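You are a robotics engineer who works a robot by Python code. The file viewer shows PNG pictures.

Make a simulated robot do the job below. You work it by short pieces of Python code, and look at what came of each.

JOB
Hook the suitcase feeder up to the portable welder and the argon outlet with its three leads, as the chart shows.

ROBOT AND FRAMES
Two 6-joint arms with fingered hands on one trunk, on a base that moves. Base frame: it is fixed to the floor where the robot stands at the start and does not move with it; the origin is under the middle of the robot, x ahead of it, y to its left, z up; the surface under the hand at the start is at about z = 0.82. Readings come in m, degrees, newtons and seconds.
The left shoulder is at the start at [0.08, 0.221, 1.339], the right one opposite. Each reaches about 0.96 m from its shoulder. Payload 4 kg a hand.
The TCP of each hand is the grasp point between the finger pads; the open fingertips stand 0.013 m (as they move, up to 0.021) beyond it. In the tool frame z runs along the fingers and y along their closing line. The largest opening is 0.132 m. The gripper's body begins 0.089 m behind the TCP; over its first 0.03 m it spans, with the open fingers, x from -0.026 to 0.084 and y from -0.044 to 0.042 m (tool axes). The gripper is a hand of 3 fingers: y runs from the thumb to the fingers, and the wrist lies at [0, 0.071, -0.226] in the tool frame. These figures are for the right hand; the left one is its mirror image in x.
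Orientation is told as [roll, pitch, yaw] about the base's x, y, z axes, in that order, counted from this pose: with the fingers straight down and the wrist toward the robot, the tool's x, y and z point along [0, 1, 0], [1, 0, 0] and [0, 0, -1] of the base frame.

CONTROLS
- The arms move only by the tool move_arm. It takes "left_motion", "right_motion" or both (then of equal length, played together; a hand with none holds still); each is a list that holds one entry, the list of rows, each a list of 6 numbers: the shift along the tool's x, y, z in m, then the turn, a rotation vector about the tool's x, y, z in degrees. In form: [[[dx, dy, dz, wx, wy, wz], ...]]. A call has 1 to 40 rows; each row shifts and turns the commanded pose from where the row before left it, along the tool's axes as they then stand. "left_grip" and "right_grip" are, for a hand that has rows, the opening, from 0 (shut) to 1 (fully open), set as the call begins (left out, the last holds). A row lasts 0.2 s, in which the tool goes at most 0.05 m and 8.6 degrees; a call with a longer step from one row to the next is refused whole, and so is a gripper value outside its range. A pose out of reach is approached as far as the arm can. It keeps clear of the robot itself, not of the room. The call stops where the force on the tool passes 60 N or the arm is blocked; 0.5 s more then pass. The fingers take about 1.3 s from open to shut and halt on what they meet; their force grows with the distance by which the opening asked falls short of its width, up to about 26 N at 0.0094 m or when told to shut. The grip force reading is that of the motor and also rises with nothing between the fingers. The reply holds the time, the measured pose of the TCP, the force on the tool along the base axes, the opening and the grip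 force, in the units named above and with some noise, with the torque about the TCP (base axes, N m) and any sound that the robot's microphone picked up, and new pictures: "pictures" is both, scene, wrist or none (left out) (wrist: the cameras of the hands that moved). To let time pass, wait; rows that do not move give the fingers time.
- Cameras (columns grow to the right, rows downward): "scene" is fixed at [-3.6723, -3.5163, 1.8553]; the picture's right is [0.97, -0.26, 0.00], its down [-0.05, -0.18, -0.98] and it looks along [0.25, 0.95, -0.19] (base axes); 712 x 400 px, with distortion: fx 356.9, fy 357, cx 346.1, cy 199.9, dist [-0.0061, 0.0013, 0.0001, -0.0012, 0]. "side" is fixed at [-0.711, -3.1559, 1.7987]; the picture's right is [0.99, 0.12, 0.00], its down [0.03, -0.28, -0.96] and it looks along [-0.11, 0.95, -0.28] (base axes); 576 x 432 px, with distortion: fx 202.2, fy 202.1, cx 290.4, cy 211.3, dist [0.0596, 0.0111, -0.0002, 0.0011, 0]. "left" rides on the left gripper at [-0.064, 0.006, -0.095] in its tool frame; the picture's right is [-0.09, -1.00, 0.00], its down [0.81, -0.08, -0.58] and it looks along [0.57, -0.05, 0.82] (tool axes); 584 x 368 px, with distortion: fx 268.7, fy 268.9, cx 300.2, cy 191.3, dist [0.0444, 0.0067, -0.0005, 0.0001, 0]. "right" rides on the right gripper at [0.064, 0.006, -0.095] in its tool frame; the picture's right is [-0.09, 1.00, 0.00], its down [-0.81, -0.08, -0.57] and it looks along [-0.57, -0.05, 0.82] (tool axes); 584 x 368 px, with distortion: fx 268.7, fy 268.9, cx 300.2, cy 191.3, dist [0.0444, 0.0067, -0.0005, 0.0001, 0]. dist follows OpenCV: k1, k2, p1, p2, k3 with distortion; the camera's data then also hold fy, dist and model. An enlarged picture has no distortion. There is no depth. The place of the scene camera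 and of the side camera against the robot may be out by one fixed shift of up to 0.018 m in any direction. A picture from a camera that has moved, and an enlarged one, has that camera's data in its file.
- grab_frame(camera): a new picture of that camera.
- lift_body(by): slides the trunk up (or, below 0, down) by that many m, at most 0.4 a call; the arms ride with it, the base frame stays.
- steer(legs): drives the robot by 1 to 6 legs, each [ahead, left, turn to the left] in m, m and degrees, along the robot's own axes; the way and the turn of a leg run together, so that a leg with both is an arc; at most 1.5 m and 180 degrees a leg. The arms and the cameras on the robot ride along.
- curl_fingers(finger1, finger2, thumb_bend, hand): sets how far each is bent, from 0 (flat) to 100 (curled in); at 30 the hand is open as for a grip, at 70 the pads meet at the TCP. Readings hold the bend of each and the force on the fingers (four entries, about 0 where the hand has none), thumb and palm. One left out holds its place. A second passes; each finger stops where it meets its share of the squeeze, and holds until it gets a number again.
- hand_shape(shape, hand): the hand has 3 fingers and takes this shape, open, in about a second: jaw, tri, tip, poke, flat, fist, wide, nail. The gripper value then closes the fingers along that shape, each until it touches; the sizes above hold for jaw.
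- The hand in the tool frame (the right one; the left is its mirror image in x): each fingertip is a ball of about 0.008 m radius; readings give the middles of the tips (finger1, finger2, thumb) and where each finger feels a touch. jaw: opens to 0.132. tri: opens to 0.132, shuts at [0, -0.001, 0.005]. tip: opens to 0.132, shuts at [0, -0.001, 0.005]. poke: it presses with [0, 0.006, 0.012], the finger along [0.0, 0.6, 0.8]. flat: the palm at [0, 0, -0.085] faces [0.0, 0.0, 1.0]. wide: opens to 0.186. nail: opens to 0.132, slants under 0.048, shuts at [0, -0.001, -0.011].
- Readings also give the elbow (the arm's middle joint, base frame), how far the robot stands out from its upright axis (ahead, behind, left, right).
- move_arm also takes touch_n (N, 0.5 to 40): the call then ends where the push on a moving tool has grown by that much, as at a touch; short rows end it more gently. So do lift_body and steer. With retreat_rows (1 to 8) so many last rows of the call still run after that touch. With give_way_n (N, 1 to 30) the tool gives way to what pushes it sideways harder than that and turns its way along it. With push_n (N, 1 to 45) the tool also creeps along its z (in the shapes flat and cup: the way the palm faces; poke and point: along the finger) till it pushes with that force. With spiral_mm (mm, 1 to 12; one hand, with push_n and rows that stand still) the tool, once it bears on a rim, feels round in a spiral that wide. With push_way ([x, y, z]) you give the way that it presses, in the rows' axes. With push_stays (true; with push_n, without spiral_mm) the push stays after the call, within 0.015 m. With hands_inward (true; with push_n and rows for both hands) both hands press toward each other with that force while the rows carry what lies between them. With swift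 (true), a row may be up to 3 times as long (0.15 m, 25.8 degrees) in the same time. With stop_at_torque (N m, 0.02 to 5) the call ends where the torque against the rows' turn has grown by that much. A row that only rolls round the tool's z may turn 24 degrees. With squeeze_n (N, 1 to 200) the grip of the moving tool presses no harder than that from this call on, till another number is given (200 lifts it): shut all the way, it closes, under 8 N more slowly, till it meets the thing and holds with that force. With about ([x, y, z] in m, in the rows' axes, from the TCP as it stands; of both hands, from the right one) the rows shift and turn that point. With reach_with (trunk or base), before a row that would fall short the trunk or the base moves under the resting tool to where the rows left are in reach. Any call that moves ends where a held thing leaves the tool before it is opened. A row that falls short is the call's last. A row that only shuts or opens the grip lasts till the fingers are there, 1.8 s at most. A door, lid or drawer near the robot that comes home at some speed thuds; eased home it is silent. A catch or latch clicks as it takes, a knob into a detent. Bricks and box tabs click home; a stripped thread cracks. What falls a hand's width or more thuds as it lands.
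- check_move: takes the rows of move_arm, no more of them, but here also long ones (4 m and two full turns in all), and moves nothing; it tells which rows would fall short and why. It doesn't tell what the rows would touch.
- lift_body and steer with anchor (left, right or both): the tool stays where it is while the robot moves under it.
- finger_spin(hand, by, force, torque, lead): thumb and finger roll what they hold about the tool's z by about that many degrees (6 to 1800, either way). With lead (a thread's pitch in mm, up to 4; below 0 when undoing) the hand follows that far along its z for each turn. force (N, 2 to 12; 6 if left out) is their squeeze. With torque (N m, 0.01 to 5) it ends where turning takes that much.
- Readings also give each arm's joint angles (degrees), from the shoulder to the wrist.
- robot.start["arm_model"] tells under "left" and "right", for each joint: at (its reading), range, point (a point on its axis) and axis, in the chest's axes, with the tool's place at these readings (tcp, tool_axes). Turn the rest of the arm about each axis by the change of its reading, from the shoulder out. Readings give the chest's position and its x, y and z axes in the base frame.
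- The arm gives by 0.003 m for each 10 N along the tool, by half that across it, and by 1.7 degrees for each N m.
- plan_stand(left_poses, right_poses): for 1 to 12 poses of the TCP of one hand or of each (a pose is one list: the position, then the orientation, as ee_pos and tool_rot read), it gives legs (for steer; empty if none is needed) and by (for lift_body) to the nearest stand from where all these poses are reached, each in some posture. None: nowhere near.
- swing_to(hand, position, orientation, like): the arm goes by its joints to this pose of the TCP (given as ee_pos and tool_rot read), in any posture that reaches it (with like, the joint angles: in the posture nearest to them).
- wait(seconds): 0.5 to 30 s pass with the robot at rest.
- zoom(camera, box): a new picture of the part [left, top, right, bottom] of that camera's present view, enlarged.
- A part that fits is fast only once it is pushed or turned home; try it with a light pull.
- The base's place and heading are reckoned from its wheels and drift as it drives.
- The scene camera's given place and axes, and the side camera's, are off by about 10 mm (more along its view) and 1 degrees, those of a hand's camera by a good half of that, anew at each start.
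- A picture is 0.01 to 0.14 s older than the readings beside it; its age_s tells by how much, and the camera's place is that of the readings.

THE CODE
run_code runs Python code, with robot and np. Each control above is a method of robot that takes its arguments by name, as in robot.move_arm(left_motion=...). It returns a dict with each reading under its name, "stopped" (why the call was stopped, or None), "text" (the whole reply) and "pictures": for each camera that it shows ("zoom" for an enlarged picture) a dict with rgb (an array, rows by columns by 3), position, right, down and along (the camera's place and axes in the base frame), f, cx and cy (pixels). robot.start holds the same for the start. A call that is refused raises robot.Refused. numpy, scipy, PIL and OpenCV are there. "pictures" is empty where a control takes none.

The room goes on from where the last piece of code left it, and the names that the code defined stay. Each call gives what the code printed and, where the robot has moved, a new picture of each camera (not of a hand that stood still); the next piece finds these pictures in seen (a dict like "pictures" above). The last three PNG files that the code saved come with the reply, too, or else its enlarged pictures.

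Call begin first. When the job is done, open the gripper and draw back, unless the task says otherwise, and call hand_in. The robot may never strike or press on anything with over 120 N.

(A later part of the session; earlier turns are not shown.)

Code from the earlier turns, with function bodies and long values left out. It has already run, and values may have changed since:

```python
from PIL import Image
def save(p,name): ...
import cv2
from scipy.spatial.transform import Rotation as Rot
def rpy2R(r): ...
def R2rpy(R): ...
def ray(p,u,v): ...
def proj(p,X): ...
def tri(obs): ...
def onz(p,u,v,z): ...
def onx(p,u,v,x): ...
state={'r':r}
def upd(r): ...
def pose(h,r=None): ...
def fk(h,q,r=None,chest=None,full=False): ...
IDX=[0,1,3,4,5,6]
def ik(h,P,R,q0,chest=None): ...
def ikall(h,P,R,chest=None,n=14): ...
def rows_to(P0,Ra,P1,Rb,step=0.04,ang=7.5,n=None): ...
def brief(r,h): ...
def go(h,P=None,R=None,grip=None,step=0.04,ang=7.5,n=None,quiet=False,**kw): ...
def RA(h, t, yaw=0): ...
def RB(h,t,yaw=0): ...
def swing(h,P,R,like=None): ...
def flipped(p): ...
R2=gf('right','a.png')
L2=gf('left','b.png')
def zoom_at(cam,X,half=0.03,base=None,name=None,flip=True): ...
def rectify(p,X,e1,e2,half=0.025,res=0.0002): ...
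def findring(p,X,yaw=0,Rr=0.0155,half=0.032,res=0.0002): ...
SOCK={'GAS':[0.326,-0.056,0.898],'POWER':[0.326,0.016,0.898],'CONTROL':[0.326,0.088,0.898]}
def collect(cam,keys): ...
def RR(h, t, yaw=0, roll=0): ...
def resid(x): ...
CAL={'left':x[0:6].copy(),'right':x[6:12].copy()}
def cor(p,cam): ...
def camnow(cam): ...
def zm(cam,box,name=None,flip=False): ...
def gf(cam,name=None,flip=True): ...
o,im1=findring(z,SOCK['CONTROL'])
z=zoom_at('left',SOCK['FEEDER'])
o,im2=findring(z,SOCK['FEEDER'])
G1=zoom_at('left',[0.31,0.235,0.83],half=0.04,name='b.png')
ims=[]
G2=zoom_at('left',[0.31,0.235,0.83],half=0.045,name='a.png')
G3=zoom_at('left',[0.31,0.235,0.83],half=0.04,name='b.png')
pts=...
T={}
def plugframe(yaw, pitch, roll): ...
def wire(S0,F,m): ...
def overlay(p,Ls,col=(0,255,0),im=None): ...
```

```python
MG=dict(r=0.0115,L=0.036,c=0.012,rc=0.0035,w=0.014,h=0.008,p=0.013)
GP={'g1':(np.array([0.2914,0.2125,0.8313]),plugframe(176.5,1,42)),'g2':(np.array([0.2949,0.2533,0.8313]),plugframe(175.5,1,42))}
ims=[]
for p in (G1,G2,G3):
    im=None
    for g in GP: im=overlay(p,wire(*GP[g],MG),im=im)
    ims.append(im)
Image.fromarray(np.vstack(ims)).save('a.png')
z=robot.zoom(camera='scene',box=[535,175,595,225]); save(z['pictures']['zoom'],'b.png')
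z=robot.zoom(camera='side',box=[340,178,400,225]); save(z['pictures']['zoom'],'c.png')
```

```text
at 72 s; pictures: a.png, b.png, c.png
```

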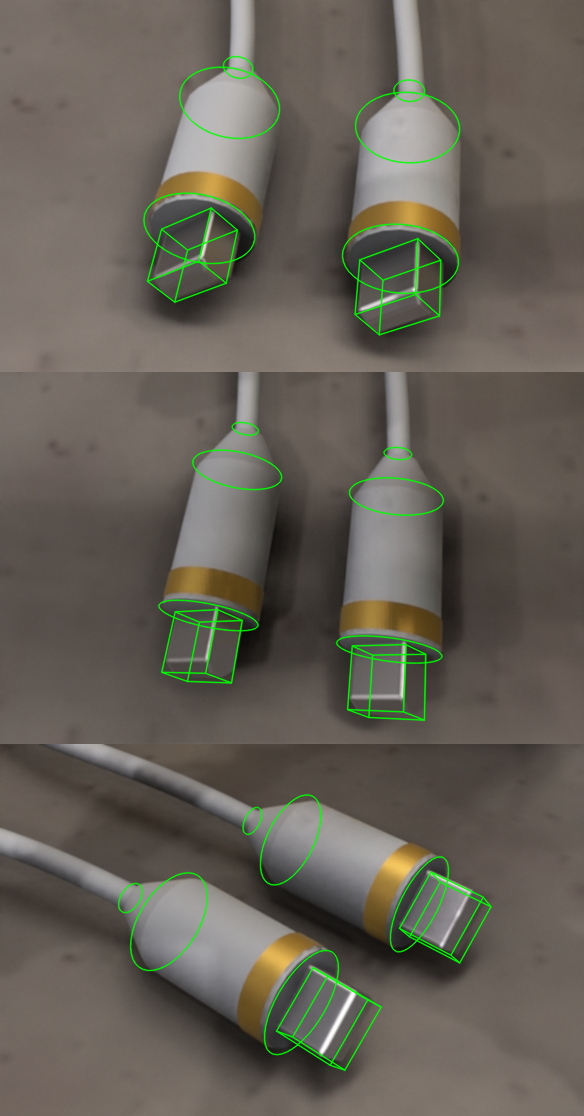

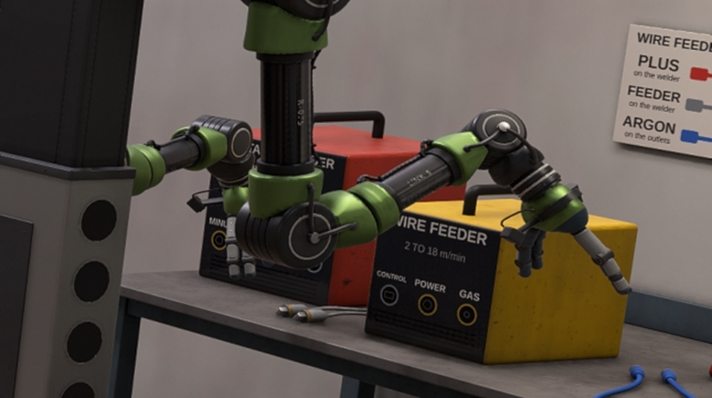

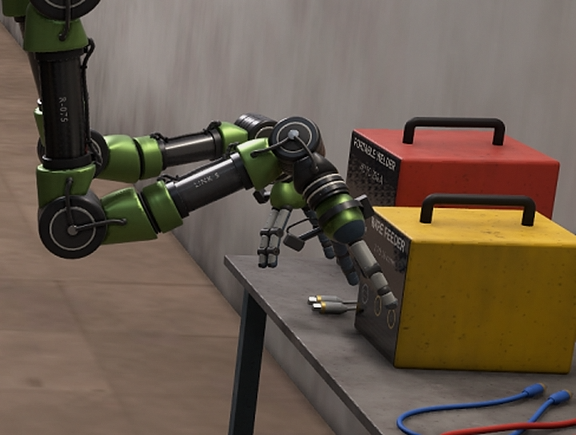

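```python
L2c=flipped(cor(flipped(L2),'left'));R2c=flipped(cor(flipped(R2),'right'))
print('welder right top',onx(L2c,266,5,0.421),'right bottom',onx(L2c,266,210,0.421),'left bottom',onx(L2c,83,203,0.416))
print('feeder left bottom',onx(L2c,394,275,0.3243),'right top',onx(R2c,291,76,0.3243),'right bottom',onx(R2c,296,263,0.3243))
print('edge',onz(L2c,100,360,0.82))
def Rgrip(h,F,t):
    # hand pose for a plug frame F (x = pin direction, z = up side); camera behind the plug
    return F@RA(h,t)
def graspP(S0,F,back=0.021,up=0.0):
    return S0-back*F[:,0]+up*F[:,2]
def armpts(h,q,chest=None):
    P,R,pts=fk(h,q,chest=chest,full=True)
    f=pts[5]-pts[4];f/=np.linalg.norm(f);g=pts[6]-pts[5];g/=np.linalg.norm(g);ax=np.cross(f,g);ax/=np.linalg.norm(ax)
    return pts[3],pts[5],ax
print(state['r']['chest position'])
for g,yaw in (('g2',180),('g1',177)):
    F=plugframe(yaw,0,0);P=graspP(GP[g][0],F);R=Rgrip('left',F,12)
    for cz in (1.46,1.40,1.34):
      for cx in (-0.35,-0.25):
        q,e=ik('left',P,R,[10,20,0,70,40,-100,90],chest=[cx,0,cz]);el,w,ax=armpts('left',q,[cx,0,cz])
        print(g,cz,cx,q.round(0),round(e,3),'elbow',el,'wrist',w,'xmax',round(w[0]+0.05*abs(ax[0])+0.042*np.sqrt(1-ax[0]**2),3))
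```

```text
welder right top [0.421  0.2855 1.0873] right bottom [0.421  0.2833 0.8323] left bottom [0.416  0.5574 0.8238]
feeder left bottom [0.3243 0.1239 0.8289] right top [ 0.3243 -0.1016  1.0373] right bottom [ 0.3243 -0.1005  0.8269]
edge [0.2168 0.3944 0.82  ]
[-0.3449, 0.0009, 1.4574]
g2 1.46 -0.35 [  9.  51.   0.  12.  38. -78.  72.] 0.283 elbow [0.0385 0.2703 1.2551] wrist [0.3237 0.3154 1.068 ] xmax 0.382
g2 1.46 -0.25 [ 11.  29.   0.  50.  37. -98.  83.] 0.0 elbow [0.0395 0.2619 1.1522] wrist [0.3628 0.324  1.0521] xmax 0.416
g2 1.4 -0.35 [  9.  56.   0.  12.  38. -86.  76.] 0.078 elbow [0.0531 0.2737 1.2204] wrist [0.3517 0.3218 1.0563] xmax 0.409
g2 1.4 -0.25 [  11.   27.    0.   64.   39. -107.   90.] 0.0 elbow [0.0263 0.2593 1.0831] wrist [0.3628 0.324  1.052 ] xmax 0.411
g2 1.34 -0.35 [   9.   49.    0.   35.   38. -101.   87.] 0.0 elbow [0.0305 0.2702 1.1235] wrist [0.3628 0.324  1.0521] xmax 0.413
g2 1.34 -0.25 [  11.   27.    0.   74.   41. -115.   97.] 0.0 elbow [0.0261 0.2593 1.023 ] wrist [0.3628 0.324  1.052 ] xmax 0.406
g1 1.46 -0.35 [  5.  51.   0.  12.  38. -78.  73.] 0.252 elbow [0.0406 0.2488 1.2543] wrist [0.3277 0.2743 1.0663] xmax 0.384
g1 1.46 -0.25 [  6.  28.   0.  52.  38. -98.  84.] 0.0 elbow [0.034  0.2436 1.1466] wrist [0.3629 0.2796 1.0521] xmax 0.414
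g1 1.4 -0.35 [  5.  56.   0.  12.  38. -86.  77.] 0.047 elbow [0.0555 0.2511 1.2195] wrist [0.3563 0.2787 1.0546] xmax 0.411
g1 1.4 -0.25 [   6.   26.    0.   66.   39. -107.   92.] 0.0 elbow [0.0219 0.2423 1.0788] wrist [0.3629 0.2796 1.052 ] xmax 0.408
g1 1.34 -0.35 [   5.   47.    0.   39.   39. -101.   89.] 0.0 elbow [0.0257 0.2485 1.1131] wrist [0.3629 0.2796 1.0521] xmax 0.41
g1 1.34 -0.25 [   6.   26.    0.   76.   42. -114.   99.] 0.0 elbow [0.0224 0.2423 1.0191] wrist [0.3629 0.2796 1.052 ] xmax 0.408
at 72 s; pictures: none, as the robot has not moved
```

```python
go('left',[0.24,0.25,0.92],RR('left',5),quiet=True)
r=upd(robot.steer(legs=[[0.08,0,0]]));brief(r,'left');print(r['robot x, y, heading'])
Z6=[[0,0,0,0,0,0]]
def grip(h,g,n=1,**kw):
    r=upd(robot.move_arm(**{h+'_motion':[Z6*n],h+'_grip':g},**kw));return r
for g in (0.5,0.35,0.28,0.22,0.16,0.1):
    r=grip('left',g);print(g,r['left_opening'],r['left_bend'],r['left_fingertips'])
r=grip('left',0.25)
gf('left','a.png')
z=robot.zoom(camera='scene',box=[548,190,588,220]); save(z['pictures']['zoom'],'b.png')
```

```text
left t 76.1 pos [0.3185, 0.2499, 0.918] rot [5.2, 0.1, -90.5] F [0.0, -0.1, -0.1] T [0.02, -0.04, 0.02] open 0.1319 gf 0.0 q [-4.8, 16.8, 0.0, 85.2, -40.8, -98.0, -91.0] stopped None
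  >> stops so far: 1
[-0.273, 0.0051, -0.1]
0.5 0.066 [50.0, 50.0, 50.0] [[-0.0117, 0.0416, 0.0067], [0.0121, 0.0408, 0.0063], [0.0002, -0.0428, 0.004]]
0.35 0.0456 [56.0, 56.0, 56.0] [[-0.0114, 0.0308, 0.0049], [0.0121, 0.0311, 0.005], [0.0001, -0.0326, 0.0035]]
0.28 0.038 [59.0, 59.0, 59.0] [[-0.0115, 0.0268, 0.0045], [0.0123, 0.0262, 0.0051], [0.0005, -0.027, 0.0044]]
0.22 0.0282 [61.0, 61.0, 62.0] [[-0.0124, 0.0236, 0.0056], [0.0127, 0.0231, 0.0048], [-0.0006, -0.0229, 0.0044]]
0.16 0.0216 [64.0, 64.0, 64.0] [[-0.0113, 0.0176, 0.0048], [0.0118, 0.0182, 0.0056], [-0.0003, -0.0194, 0.0037]]
0.1 0.0125 [65.0, 65.0, 66.0] [[-0.0126, 0.0149, 0.006], [0.0115, 0.0155, 0.0063], [-0.0002, -0.015, 0.0046]]
at 84 s; pictures: scene, right, left, side, a.png, b.png
```

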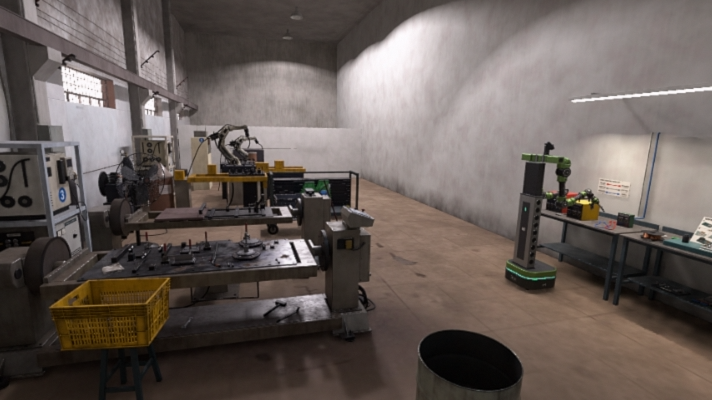

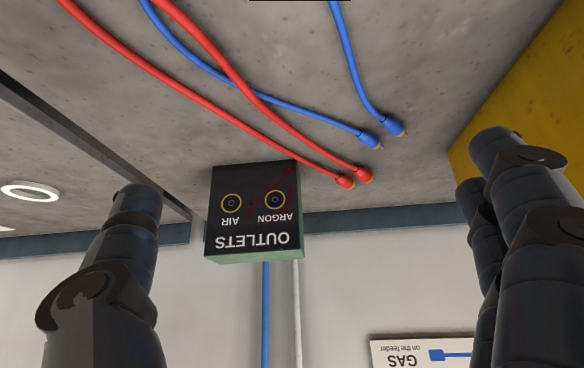

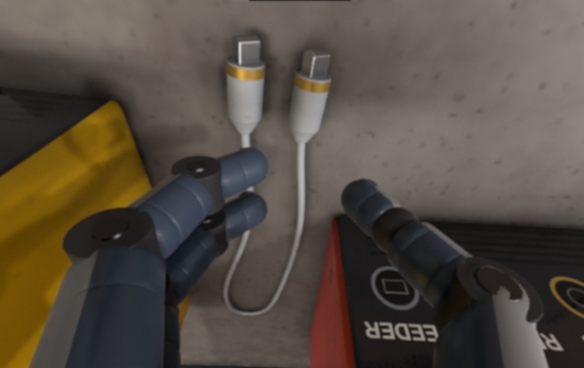

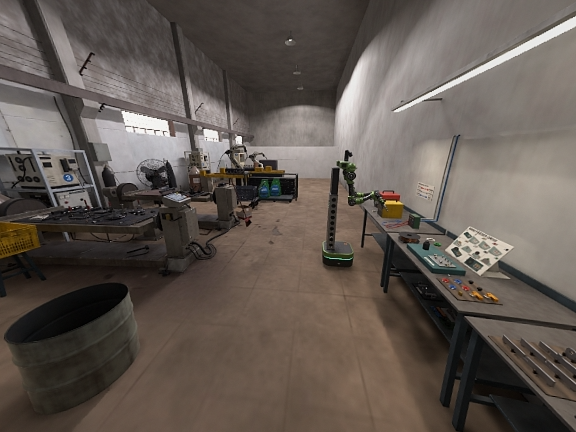

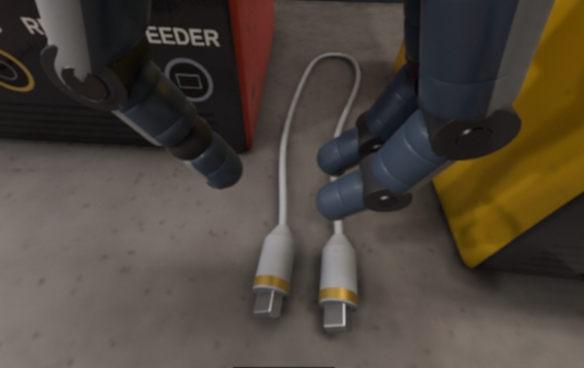

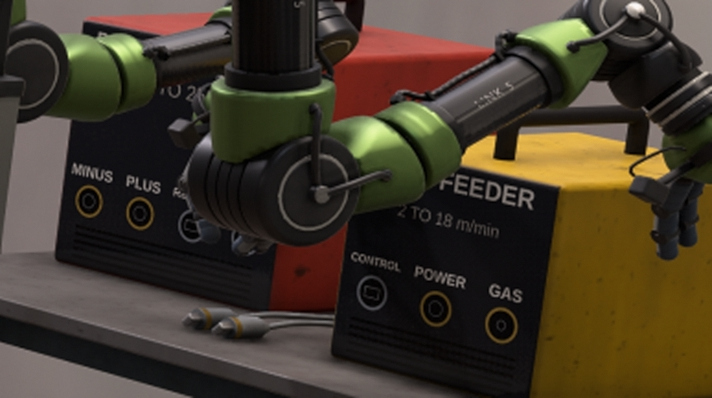

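```python
MG=dict(r=0.011,L=0.036,c=0.012,rc=0.0035,w=0.014,h=0.008,p=0.0125)
z=zoom_at('left',[0.31,0.235,0.83],half=0.04)
im=None
for g in GP: im=overlay(z,wire(*GP[g],MG),im=im)
Image.fromarray(np.vstack([z['rgb'],im])).save('a.png')
for k in ('ARGON','AIR'):
    zz=zoom_at('right',SOCK[k]);o,_=findring(zz,SOCK[k]);print(k,o['X']-SOCK[k],o['d'])
```

```text
ARGON [ 0.     -0.0009  0.001 ] (0.031175329589843752, 0.031261309814453124)
AIR [ 0.     -0.0009  0.001 ] (0.031166696166992188, 0.031202398681640625)
at 84 s; pictures: a.png
```

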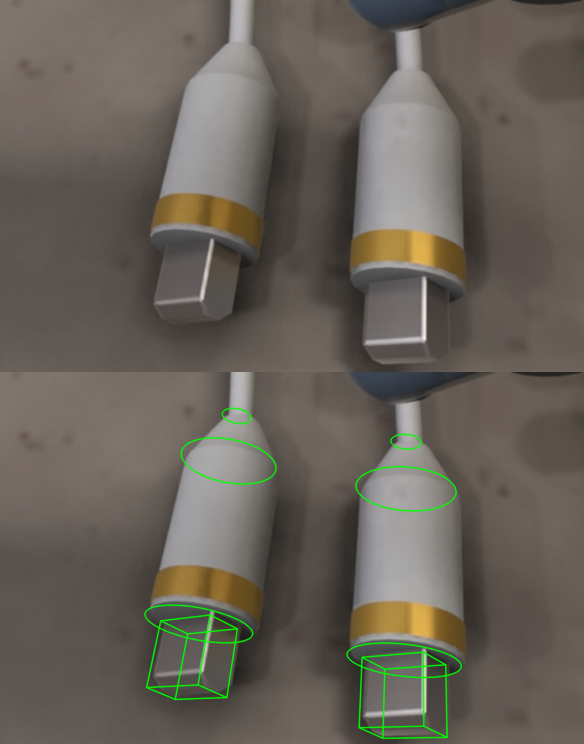

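```python
def settle(t=0.5): return upd(robot.wait(seconds=t))
def gox(h,P,R=None,tol=0.0006,it=2,quiet=False,**kw):
    r=go(h,P,R,quiet=True,**kw)
    Rm=pose(h)[1] if R is None else R
    for i in range(it):
        if r['stopped']: break
        r=settle();p,Rr=pose(h)
        if np.linalg.norm(p-P)<tol and np.degrees(Rot.from_matrix(Rr.T@Rm).magnitude())<0.4: break
        r=go(h,P,Rm,quiet=True)
    if not quiet: brief(r,h)
    return r
def tips(h):
    P,R=pose(h);return np.array([P+R@np.array(t) for t in state['r'][h+'_fingertips']])
grip('left',0.23)
Rg=RR('left',0,-4.5);Pg=np.array([0.2955+0.019,0.2525-0.0015+0.002,0.86])
gox('left',Pg,Rg)
r=go('left',[Pg[0],Pg[1],0.8345],Rg,step=0.004,touch_n=6)
print(tips('left'),r['left_finger forces'])
gf('left','a.png')
```

```text
left t 88.0 pos [0.3138, 0.2529, 0.8592] rot [0.0, 0.2, -94.4] F [0.1, 1.0, 0.3] T [0.01, 0.0, 0.01] open 0.0295 gf 0.1 q [-4.3, 18.4, 0.0, 73.3, -40.2, -91.2, -91.1] stopped None
  >> left joints allow a turn about the tool's z of: [70.0, -50.0]
  >> stops so far: 1
left t 89.9 pos [0.3171, 0.2548, 0.8377] rot [0.2, -0.4, -94.3] F [0.1, 0.0, 2.9] T [-0.13, 0.0, 0.0] open 0.029 gf 0.0 q [-3.9, 19.1, 0.0, 68.6, -39.5, -87.7, -88.6] stopped None
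  >> left joints allow a turn about the tool's z of: [70.0, -80.0]
  >> stops so far: 1
[[0.3034 0.2328 0.8326]
 [0.3271 0.2306 0.8322]
 [0.3188 0.279  0.8337]] [1.3, 1.9, 0.1, 0.0, 0.0, 0.1]
at 90 s; pictures: scene, left, side, a.png
```

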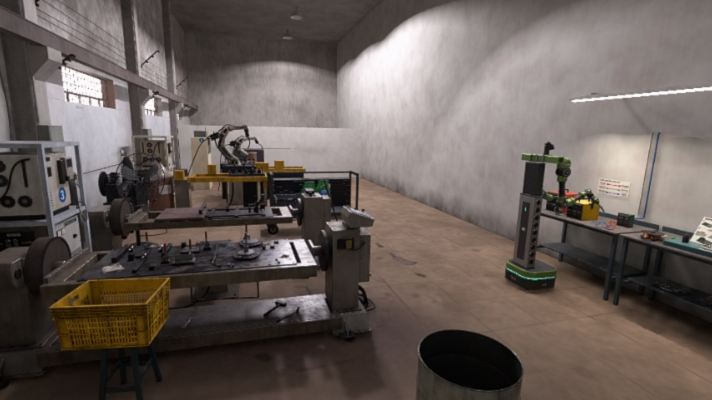

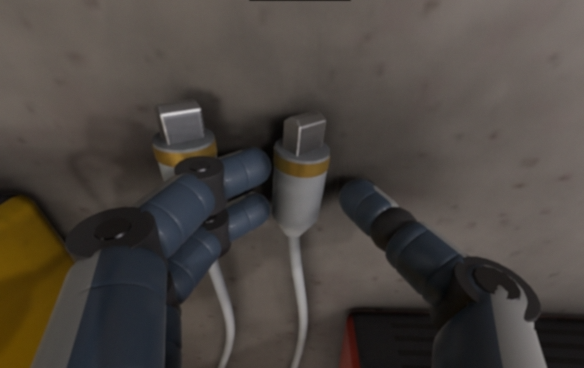

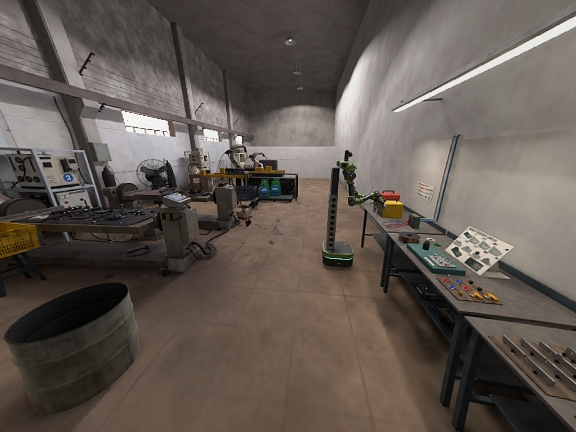

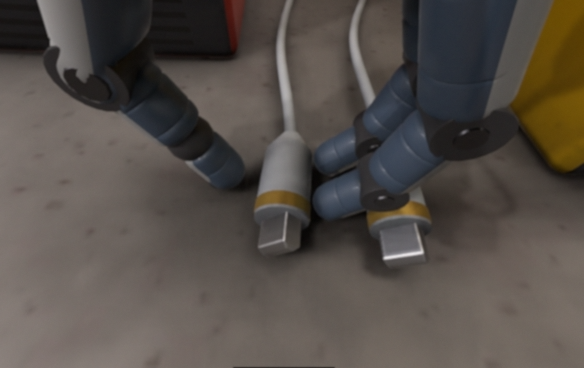

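```python
r=go('left',[0.3145,0.2525,0.8365],Rg,step=0.002,touch_n=6)
r=grip('left',0.0,squeeze_n=12);brief(r,'left');print(r['left_finger forces'],tips('left'))
gf('left','a.png')
```

```text
left t 90.8 pos [0.3146, 0.253, 0.8372] rot [0.0, -0.3, -94.6] F [1.5, 1.2, 4.3] T [-0.17, -0.01, 0.03] open 0.031 gf 0.1 q [-4.3, 19.1, 0.0, 68.5, -39.8, -87.8, -88.7] stopped None
  >> left joints allow a turn about the tool's z of: [70.0, -70.0]
  >> stops so far: 1
left t 92.1 pos [0.3141, 0.2528, 0.8351] rot [-0.3, 0.1, -94.8] F [0.3, 0.6, -0.1] T [0.0, 0.03, -0.03] open 0.018 gf 11.8 q [-4.5, 19.1, 0.0, 68.1, -40.1, -87.7, -88.5] stopped None
  >> left joints allow a turn about the tool's z of: [70.0, -70.0]
  >> stops so far: 1
[6.0, 6.7, 0.0, 0.1, 12.0, 0.1] [[0.3006 0.2368 0.8296]
 [0.3247 0.2351 0.8303]
 [0.3156 0.2694 0.8311]]
at 92 s; pictures: scene, left, side, a.png
```

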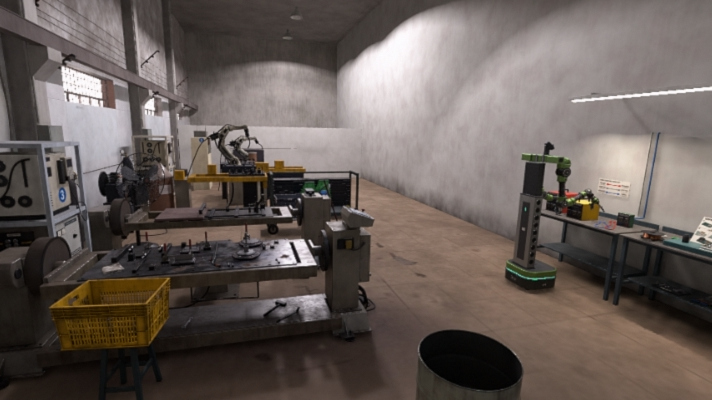

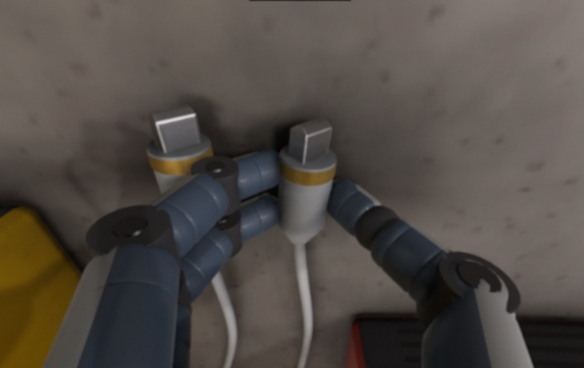

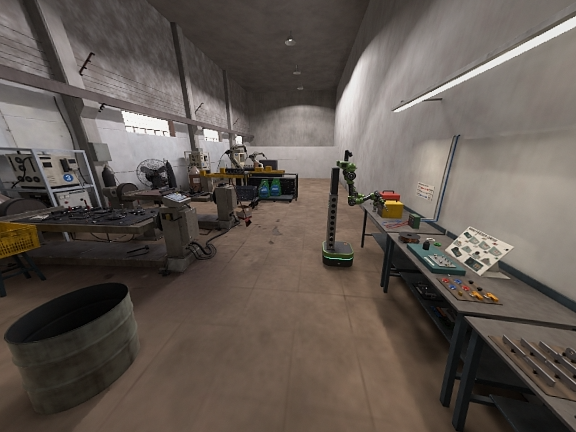

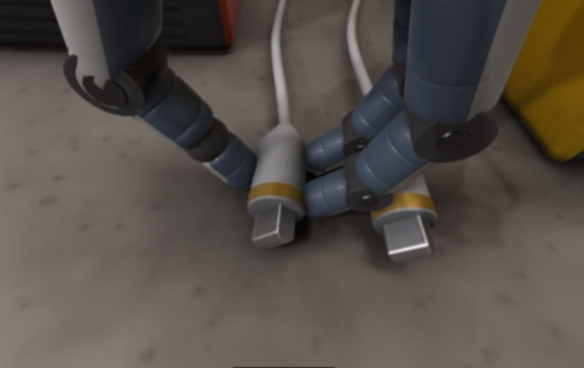

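```python
z=zoom_at('left',[0.305,0.253,0.831],half=0.035)
Image.fromarray(overlay(z,wire(*GP['g2'],MG))).save('b.png')
go('left',[0.3145,0.256,0.845],Rg,step=0.004,quiet=True)
Rg2=RR('left',0,0)
go('left',[0.268,0.272,0.845],Rg2,step=0.01)
r=go('left',[0.268,0.272,0.834],Rg2,step=0.003,touch_n=3)
gf('left','a.png')
```

```text
left t 94.6 pos [0.269, 0.2713, 0.8463] rot [0.0, 0.0, -90.1] F [0.5, 0.3, -0.4] T [-0.02, 0.0, -0.03] open 0.018 gf 11.7 q [-2.5, 11.6, 0.0, 80.4, -40.0, -93.1, -89.5] stopped None
  >> left joints allow a turn about the tool's z of: [70.0, -40.0]
  >> stops so far: 1
left t 96.5 pos [0.267, 0.2717, 0.8345] rot [0.0, 0.0, -90.1] F [-0.4, -0.2, -0.1] T [0.04, 0.01, 0.01] open 0.0181 gf 12.5 q [-2.5, 11.6, 0.0, 78.6, -39.9, -91.7, -88.2] stopped stopped in row 5 (left hand): the force on the tool changed by as much as was asked; the commanded pose now lies on the row's line, as far along as the tool got
  >> left joints allow a turn about the tool's z of: [70.0, -40.0]
  >> stops so far: 1
  >> stopped in row 5 (left hand): the force on the tool changed by as much as was asked; the commanded pose now lies on the row's line, as far along as the tool got
at 96 s; pictures: scene, left, side, b.png, a.png
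```

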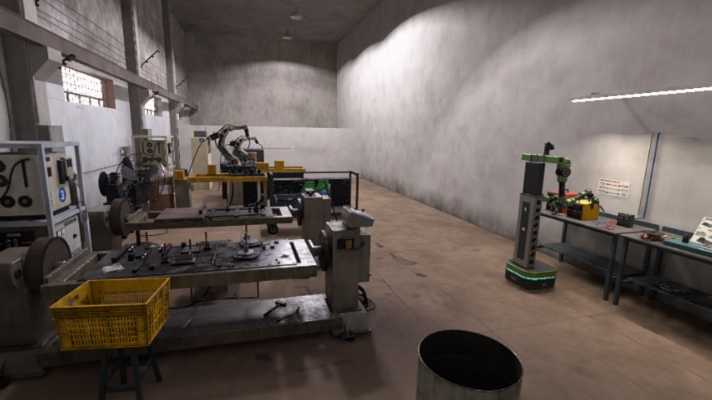

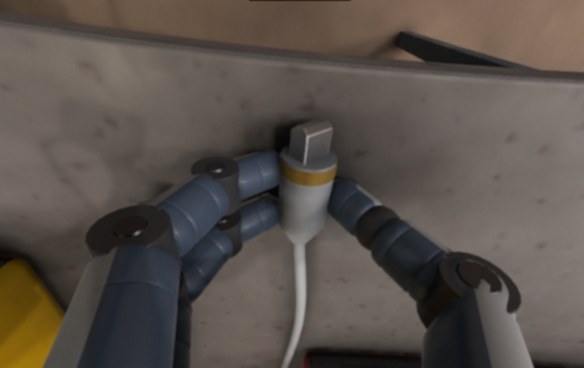

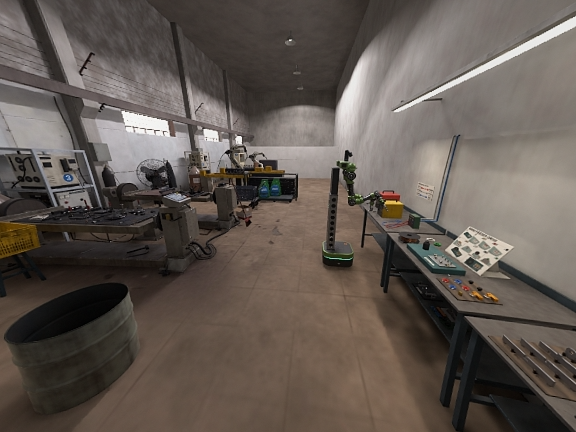

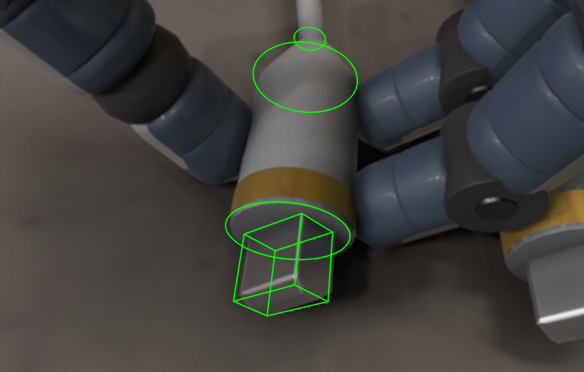

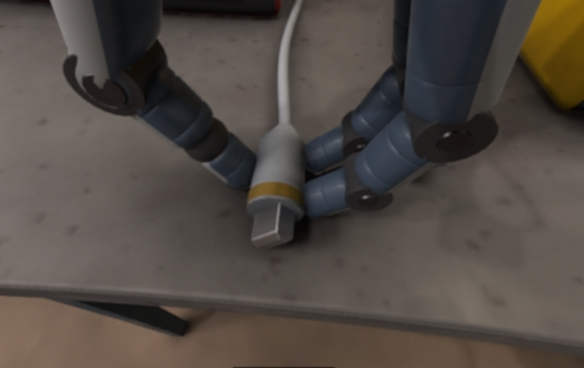

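```python
grip('left',0.27)
go('left',[0.267,0.2717,0.87],Rg2,step=0.01,quiet=True)
go('left',[0.29,0.25,0.91],RR('left',0),grip=0.6,quiet=True);settle()
Ga=zoom_at('left',[0.285,0.24,0.83],half=0.055,name='a.png')
gf('left','b.png')
```

```text
at 101 s; pictures: scene, left, side, a.png, b.png
```

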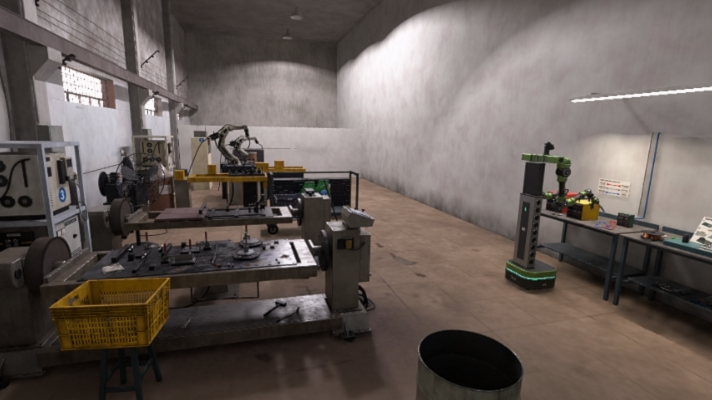

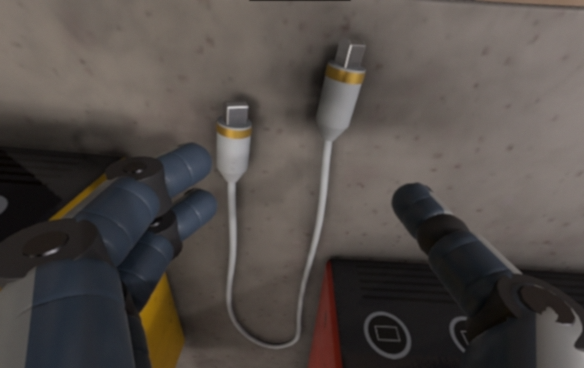

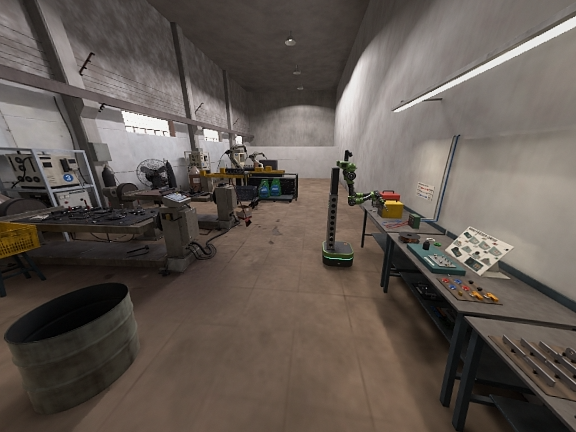

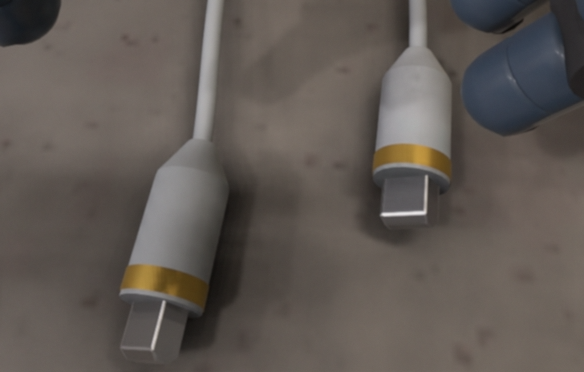

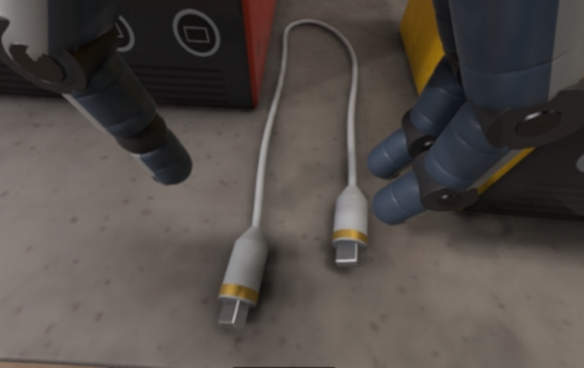

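```python
ZT=0.8205
def lying(p,band,junc,r):
    a=onz(p,*band,ZT+r);b=onz(p,*junc,ZT+r);d=a-b
    return a+d/np.linalg.norm(d)*0.0015,np.degrees(np.arctan2(d[1],d[0]))%360,np.linalg.norm(d)
g2=lying(Ga,(162.5,303.5),(203,143),0.011);g1=lying(Ga,(412,177),(417,50),0.011);print(g2,g1)
im=overlay(Ga,wire(g2[0],plugframe(g2[1],0,45),MG));im=overlay(Ga,wire(g1[0],plugframe(g1[1],0,30),MG),im=im);Image.fromarray(im).save('a.png')
def Rturn(h,psi,t=12,lean=35):
    return Rot.from_euler('y',-lean*abs(np.sin(np.radians(psi))),degrees=True).as_matrix()@RR(h,t,psi)
def trace(h,poses,q=None,chest=None,show=True):
    q=np.array(state['r'][h+'_joint angles']) if q is None else q
    worst=0
    for P,R in poses:
        q,e=ik(h,np.array(P),R,q,chest=chest);el,w,ax=armpts(h,q,chest);worst=max(worst,e)
        if show: print(np.round(P,3),q.round(0)[IDX],round(e,3),'el',el.round(2),'wr',w.round(3))
    return worst
trace('left',[([0.25,0.28,0.89],Rturn('left',a)) for a in range(0,181,20)]);
```

```text
(array([0.2488, 0.2718, 0.8315]), np.float64(174.95264100160512), np.float64(0.04557024763919781)) (array([0.289 , 0.2053, 0.8315]), np.float64(174.68802981512937), np.float64(0.045131597243113386))
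[0.25 0.28 0.89] [ -2.   2.  99. -40. -90. -88.] 0.0 el [-0.14  0.22  1.08] wr [0.203 0.209 1.111]
[0.25 0.28 0.89] [ -3.  -1. 101. -42. -95. -63.] 0.0 el [-0.16  0.22  1.08] wr [0.185 0.197 1.102]
[0.25 0.28 0.89] [ -4.  -3. 102. -37. -99. -40.] 0.0 el [-0.17  0.22  1.08] wr [0.174 0.196 1.098]
[0.25 0.28 0.89] [  -3.   -3.  102.  -28. -101.  -21.] 0.0 el [-0.17  0.22  1.08] wr [0.171 0.204 1.1  ]
[0.25 0.28 0.89] [   0.   -2.  103.  -16. -104.   -4.] 0.0 el [-0.17  0.22  1.08] wr [0.176 0.221 1.107]
[0.25 0.28 0.89] [   4.   -0.  102.   -3. -109.   11.] 0.0 el [-0.15  0.22  1.08] wr [0.189 0.246 1.116]
[0.25 0.28 0.89] [   8.    4.   99.   10. -113.   27.] 0.0 el [-0.13  0.23  1.09] wr [0.212 0.275 1.123]
[0.25 0.28 0.89] [  11.    8.   93.   22. -115.   46.] 0.065 el [-0.1   0.24  1.09] wr [0.236 0.301 1.122]
[0.25 0.28 0.89] [  13.   14.   85.   33. -115.   68.] 0.066 el [-0.07  0.25  1.1 ] wr [0.267 0.328 1.117]
[0.25 0.28 0.89] [  15.   19.   76.   39. -113.   89.] 0.0 el [-0.04  0.26  1.12] wr [0.297 0.351 1.111]
at 101 s; pictures: a.png
```

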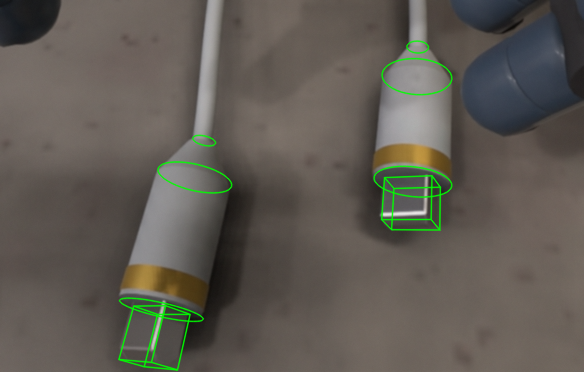

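```python
def path(h,poses,grip=None,step=0.04,ang=7.5,quiet=False,**kw):
    P0,Ra=pose(h);rows=[]
    for P,R in poses:
        rows+=rows_to(P0,Ra,np.array(P,float),R,step,ang);P0,Ra=np.array(P,float),R
    for i in range(0,len(rows),40):
        a={h+'_motion':[rows[i:i+40]]}
        if grip is not None: a[h+'_grip']=grip
        r=upd(robot.move_arm(**a,**kw))
        if r['stopped'] or 'out of reach' in r['text']: break
    if not quiet: brief(r,h)
    return r
def graspTCP(S0,F,R,back=0.021,dz=0.0005): return S0-back*F[:,0]+[0,0,dz]-0.0048*R[:,2]
r=upd(robot.lift_body(by=0.05))
ps=[([0.25,0.28,0.89],Rturn('left',a,lean=42)) for a in list(range(0,171,10))+[175]]
w=trace('left',ps[::2]);print(w)
if w<0.01:
    path('left',ps,grip=0.33)
    gf('left','a.png',flip=False)
```

```text
[0.25 0.28 0.89] [ -2.   2.  91. -41. -84. -82.] 0.0 el [-0.14  0.22  1.13] wr [0.203 0.209 1.111]
[0.25 0.28 0.89] [ -4.  -2.  93. -42. -86. -55.] 0.0 el [-0.17  0.22  1.13] wr [0.176 0.197 1.099]
[0.25 0.28 0.89] [ -4.  -5.  94. -37. -88. -31.] 0.0 el [-0.18  0.22  1.13] wr [0.158 0.196 1.091]
[0.25 0.28 0.89] [ -3.  -6.  96. -28. -88. -13.] 0.0 el [-0.19  0.22  1.13] wr [0.15  0.204 1.09 ]
[0.25 0.28 0.89] [ -0.  -6.  97. -16. -88.   1.] 0.0 el [-0.19  0.22  1.13] wr [0.15  0.221 1.096]
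[0.25 0.28 0.89] [  4.  -5.  97.  -3. -92.  11.] 0.0 el [-0.18  0.22  1.13] wr [0.163 0.246 1.107]
[0.25 0.28 0.89] [  8.  -0.  94.  10. -99.  24.] 0.0 el [-0.15  0.23  1.13] wr [0.187 0.275 1.118]
[0.25 0.28 0.89] [  11.    6.   88.   22. -106.   41.] 0.0 el [-0.11  0.24  1.14] wr [0.222 0.304 1.124]
[0.25 0.28 0.89] [  14.   13.   79.   31. -108.   62.] 0.0 el [-0.07  0.25  1.15] wr [0.261 0.33  1.121]
[0.25 0.28 0.89] [  15.   18.   70.   36. -107.   78.] 0.0 el [-0.04  0.26  1.16] wr [0.289 0.346 1.114]
1.6068613952171774e-09
left t 110.4 pos [0.2491, 0.2796, 0.8924] rot [8.5, -0.5, 85.5] F [-0.4, 0.2, -0.8] T [-0.02, -0.02, 0.0] open 0.0428 gf 0.1 q [14.8, 17.5, 0.0, 71.2, 36.2, -107.3, 79.1] stopped None
  >> left joints allow a turn about the tool's z of: [10.0, -90.0]
  >> stops so far: 1
at 110 s; pictures: scene, right, left, side, a.png
```

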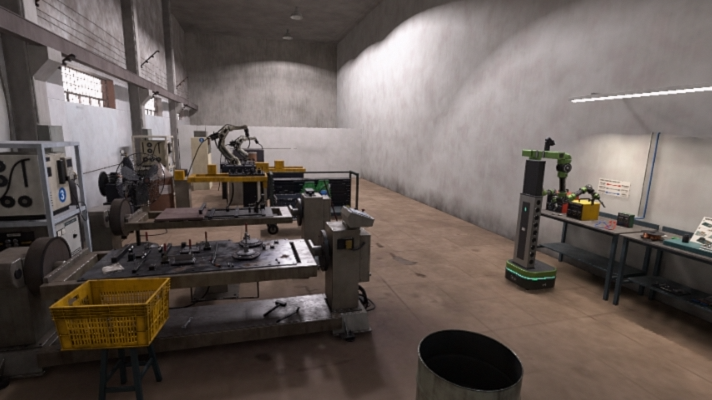

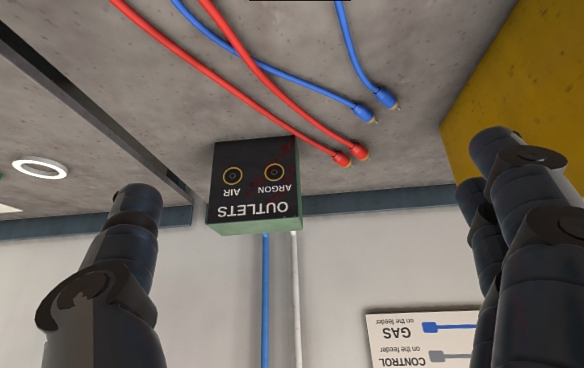

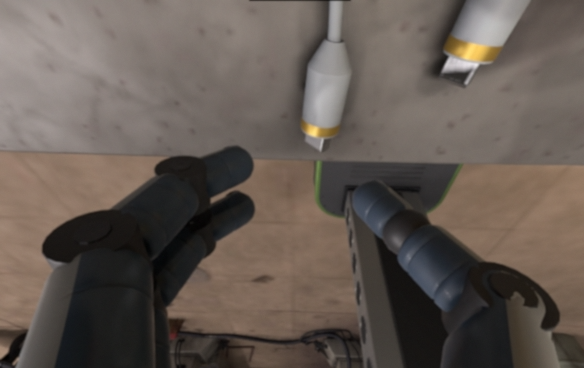

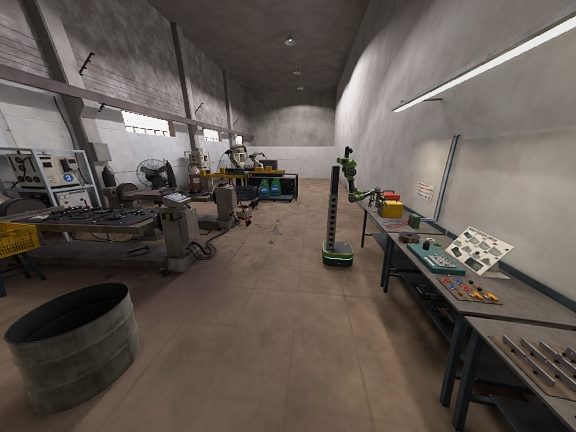

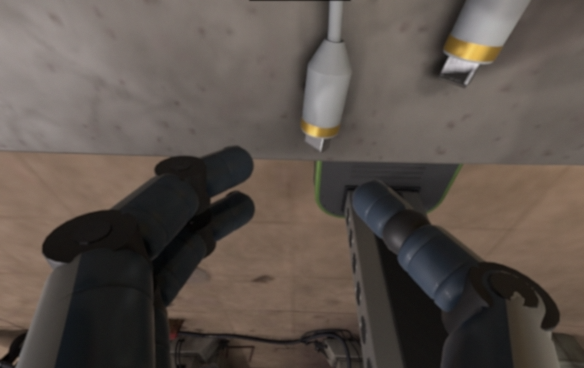

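```python
F=plugframe(g2[1],0,0);Rg=Rgrip('left',F,12);Pg=graspTCP(g2[0],F,Rg)
print(Pg);trace('left',[(Pg,Rg)])
gox('left',Pg+[0,0,0.025],Rg)
z=zoom_at('left',g2[0]+[0.015,0,0],half=0.035,flip=False)
Image.fromarray(np.vstack([z['rgb'],overlay(z,wire(g2[0],plugframe(g2[1],0,45),MG))])).save('a.png')
```

```text
[0.2707 0.2699 0.8367]
[0.271 0.27  0.837] [ 13.  28.  45.  35. -96.  73.] 0.0 el [0.02 0.27 1.19] wr [0.324 0.336 1.057]
left t 113.5 pos [0.2717, 0.2699, 0.862] rot [12.1, 0.3, 84.6] F [-0.8, 0.5, -0.3] T [0.02, 0.01, -0.01] open 0.0428 gf 0.0 q [12.8, 25.5, 0.0, 53.4, 35.4, -101.6, 76.4] stopped None
  >> left joints allow a turn about the tool's z of: [60.0, -90.0]
  >> stops so far: 1
at 114 s; pictures: scene, left, side, a.png
```

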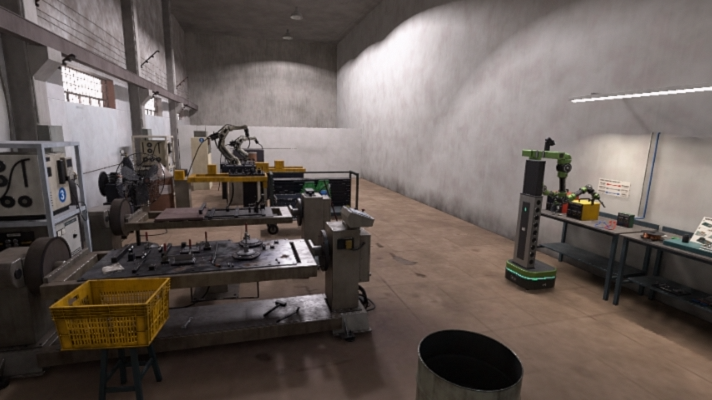

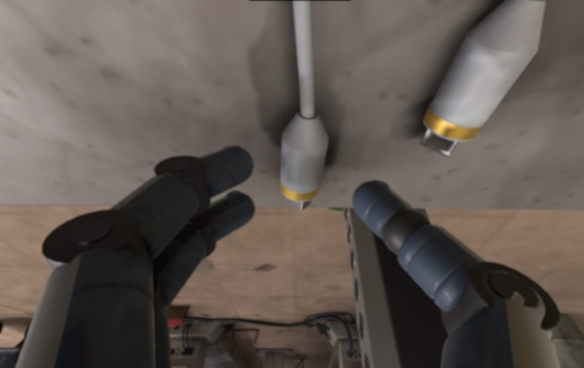

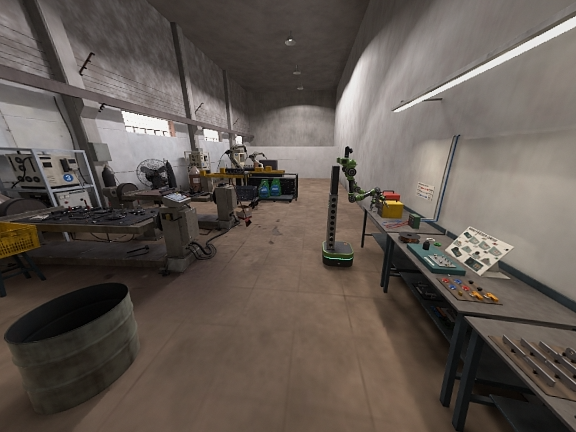

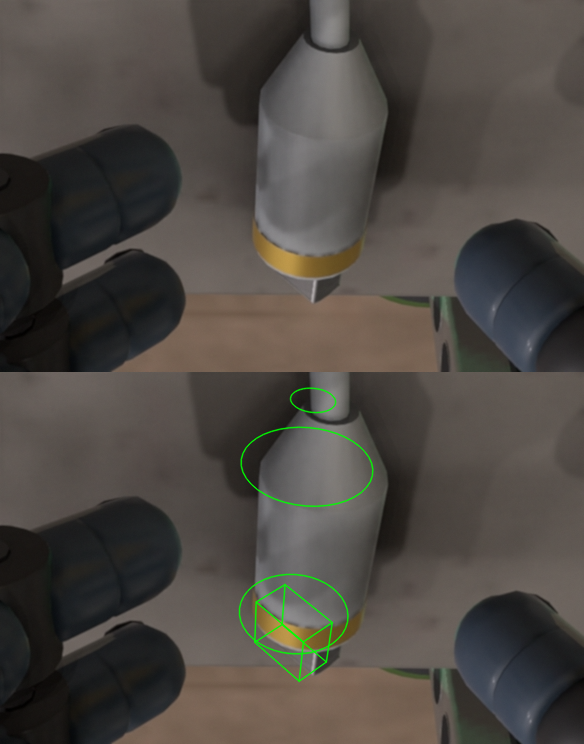

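```python
a=onz(z,308.5,243,ZT+0.011);J=onz(z,330,38,ZT+0.011);d=a-J;print(a,J,np.linalg.norm(d),np.degrees(np.arctan2(d[1],d[0])))
yaw=np.degrees(np.arctan2(d[1],d[0]));F=plugframe(yaw,0,0);S0=J+0.0475*F[:,0];print(S0,g2[0])
Image.fromarray(overlay(z,wire(S0,plugframe(yaw,0,45),MG))).save('b.png')
Rg=Rgrip('left',F,12);Pg=graspTCP(S0,F,Rg)
gox('left',Pg+[0,0,0.006],Rg,step=0.008)
r=go('left',Pg-[0,0,0.003],Rg,step=0.002,touch_n=3)
print(Pg,tips('left'))
z=zoom_at('left',S0+[0.015,0,0],half=0.035,flip=False,name='a.png')
```

```text
[0.2478 0.2688 0.8315] [0.2948 0.2649 0.8315] 0.04710889028489945 175.25452885491055
[0.2474 0.2688 0.8315] [0.2488 0.2718 0.8315]
left t 116.9 pos [0.2696, 0.2682, 0.8416] rot [11.9, -0.1, 85.1] F [-0.1, -0.3, 0.4] T [-0.02, 0.0, 0.04] open 0.0428 gf 0.0 q [12.5, 26.3, 0.0, 48.9, 34.9, -97.9, 74.7] stopped None
  >> left joints allow a turn about the tool's z of: [40.0, -90.0]
  >> stops so far: 1
left t 118.3 pos [0.2707, 0.2663, 0.8389] rot [11.9, -0.1, 85.0] F [-1.0, 0.1, 0.2] T [-0.01, -0.02, 0.04] open 0.0433 gf 0.0 q [12.4, 26.9, 0.0, 47.2, 34.8, -97.0, 74.1] stopped stopped in row 4 (left hand): the force on the tool changed by as much as was asked; the commanded pose now lies on the row's line, as far along as the tool got
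  >> left joints allow a turn about the tool's z of: [30.0, -90.0]
  >> stops so far: 1
  >> stopped in row 4 (left hand): the force on the tool changed by as much as was asked; the commanded pose now lies on the row's line, as far along as the tool got
[0.2693 0.267  0.8367] [[0.2853 0.2951 0.8314]
 [0.2603 0.2974 0.8368]
 [0.2674 0.2371 0.8351]]
at 118 s; pictures: scene, left, side, b.png, a.png
```

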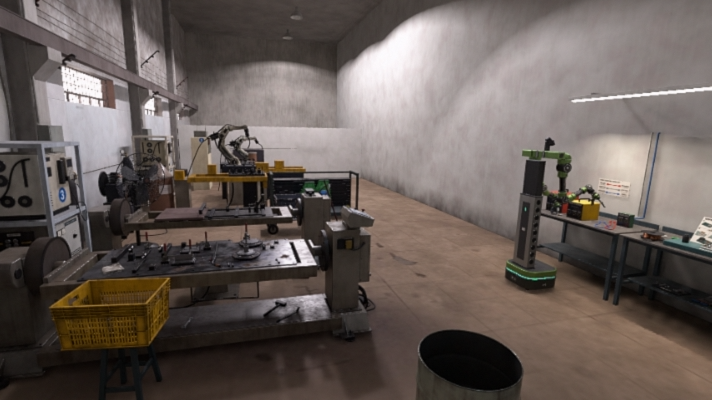

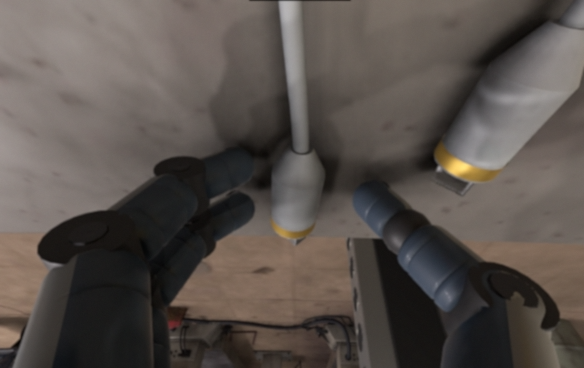

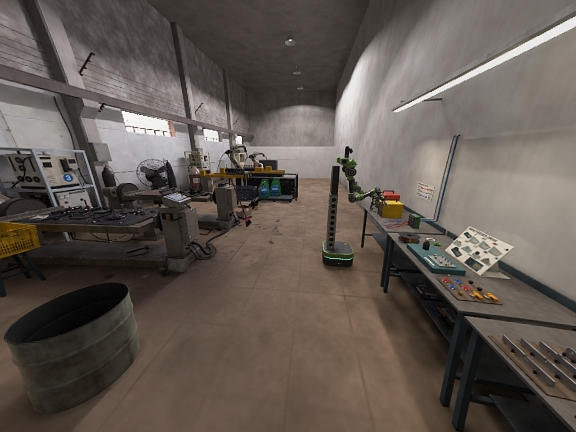

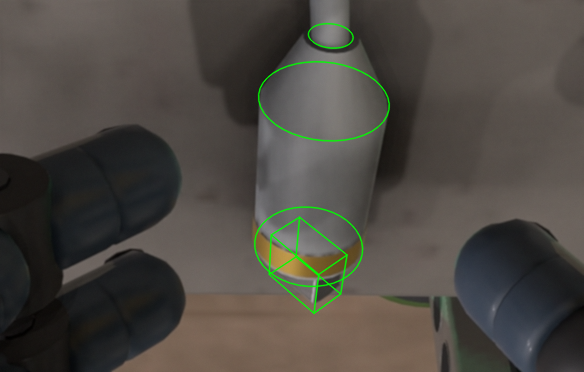

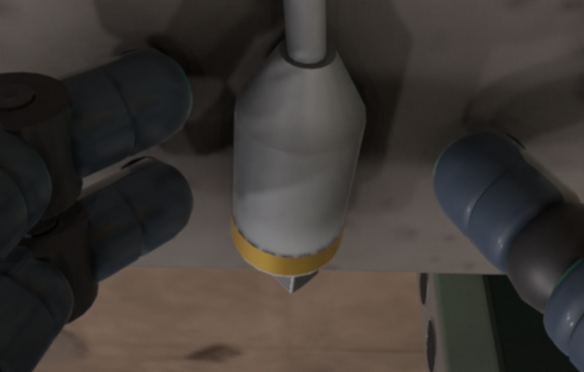

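```python
P,_=pose('left')
r=go('left',[0.2707,0.269,0.8389],Rg,step=0.002)
r=go('left',[0.2707,0.269,0.835],Rg,step=0.001,touch_n=4);r=settle();brief(r,'left')
print(tips('left'),r['left_finger forces'])
z=zoom_at('left',S0+[0.015,0,0],half=0.035,flip=False,name='a.png')
```

```text
left t 119.0 pos [0.2702, 0.2676, 0.8386] rot [12.1, 0.0, 85.5] F [0.5, -0.3, 0.6] T [0.01, 0.0, 0.0] open 0.0433 gf 0.0 q [12.6, 26.9, 0.0, 47.2, 35.0, -96.9, 74.4] stopped None
  >> left joints allow a turn about the tool's z of: [30.0, -90.0]
  >> stops so far: 1
left t 120.4 pos [0.2713, 0.2698, 0.8375] rot [12.0, -0.1, 85.5] F [-1.0, 0.2, 2.3] T [0.09, -0.01, 0.05] open 0.0429 gf 0.1 q [12.7, 27.4, 0.0, 46.3, 34.8, -96.5, 74.0] stopped stopped in row 4 (left hand): the force on the tool changed by as much as was asked; the commanded pose now lies on the row's line, as far along as the tool got
  >> left joints allow a turn about the tool's z of: [30.0, -90.0]
  >> stops so far: 1
  >> stopped in row 4 (left hand): the force on the tool changed by as much as was asked; the commanded pose now lies on the row's line, as far along as the tool got
left t 120.9 pos [0.2722, 0.2689, 0.8377] rot [12.0, 0.1, 85.4] F [-0.7, -1.0, 3.3] T [0.1, -0.01, 0.01] open 0.0429 gf 0.1 q [12.7, 27.4, 0.0, 46.2, 34.9, -96.6, 73.9] stopped None
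  >> stops so far: 1
[[0.2853 0.2977 0.8303]
 [0.2616 0.2999 0.8355]
 [0.2691 0.2397 0.834 ]] [3.7, 0.0, 0.0, 0.0, 0.1, 0.0]
at 121 s; pictures: scene, side, a.png
```

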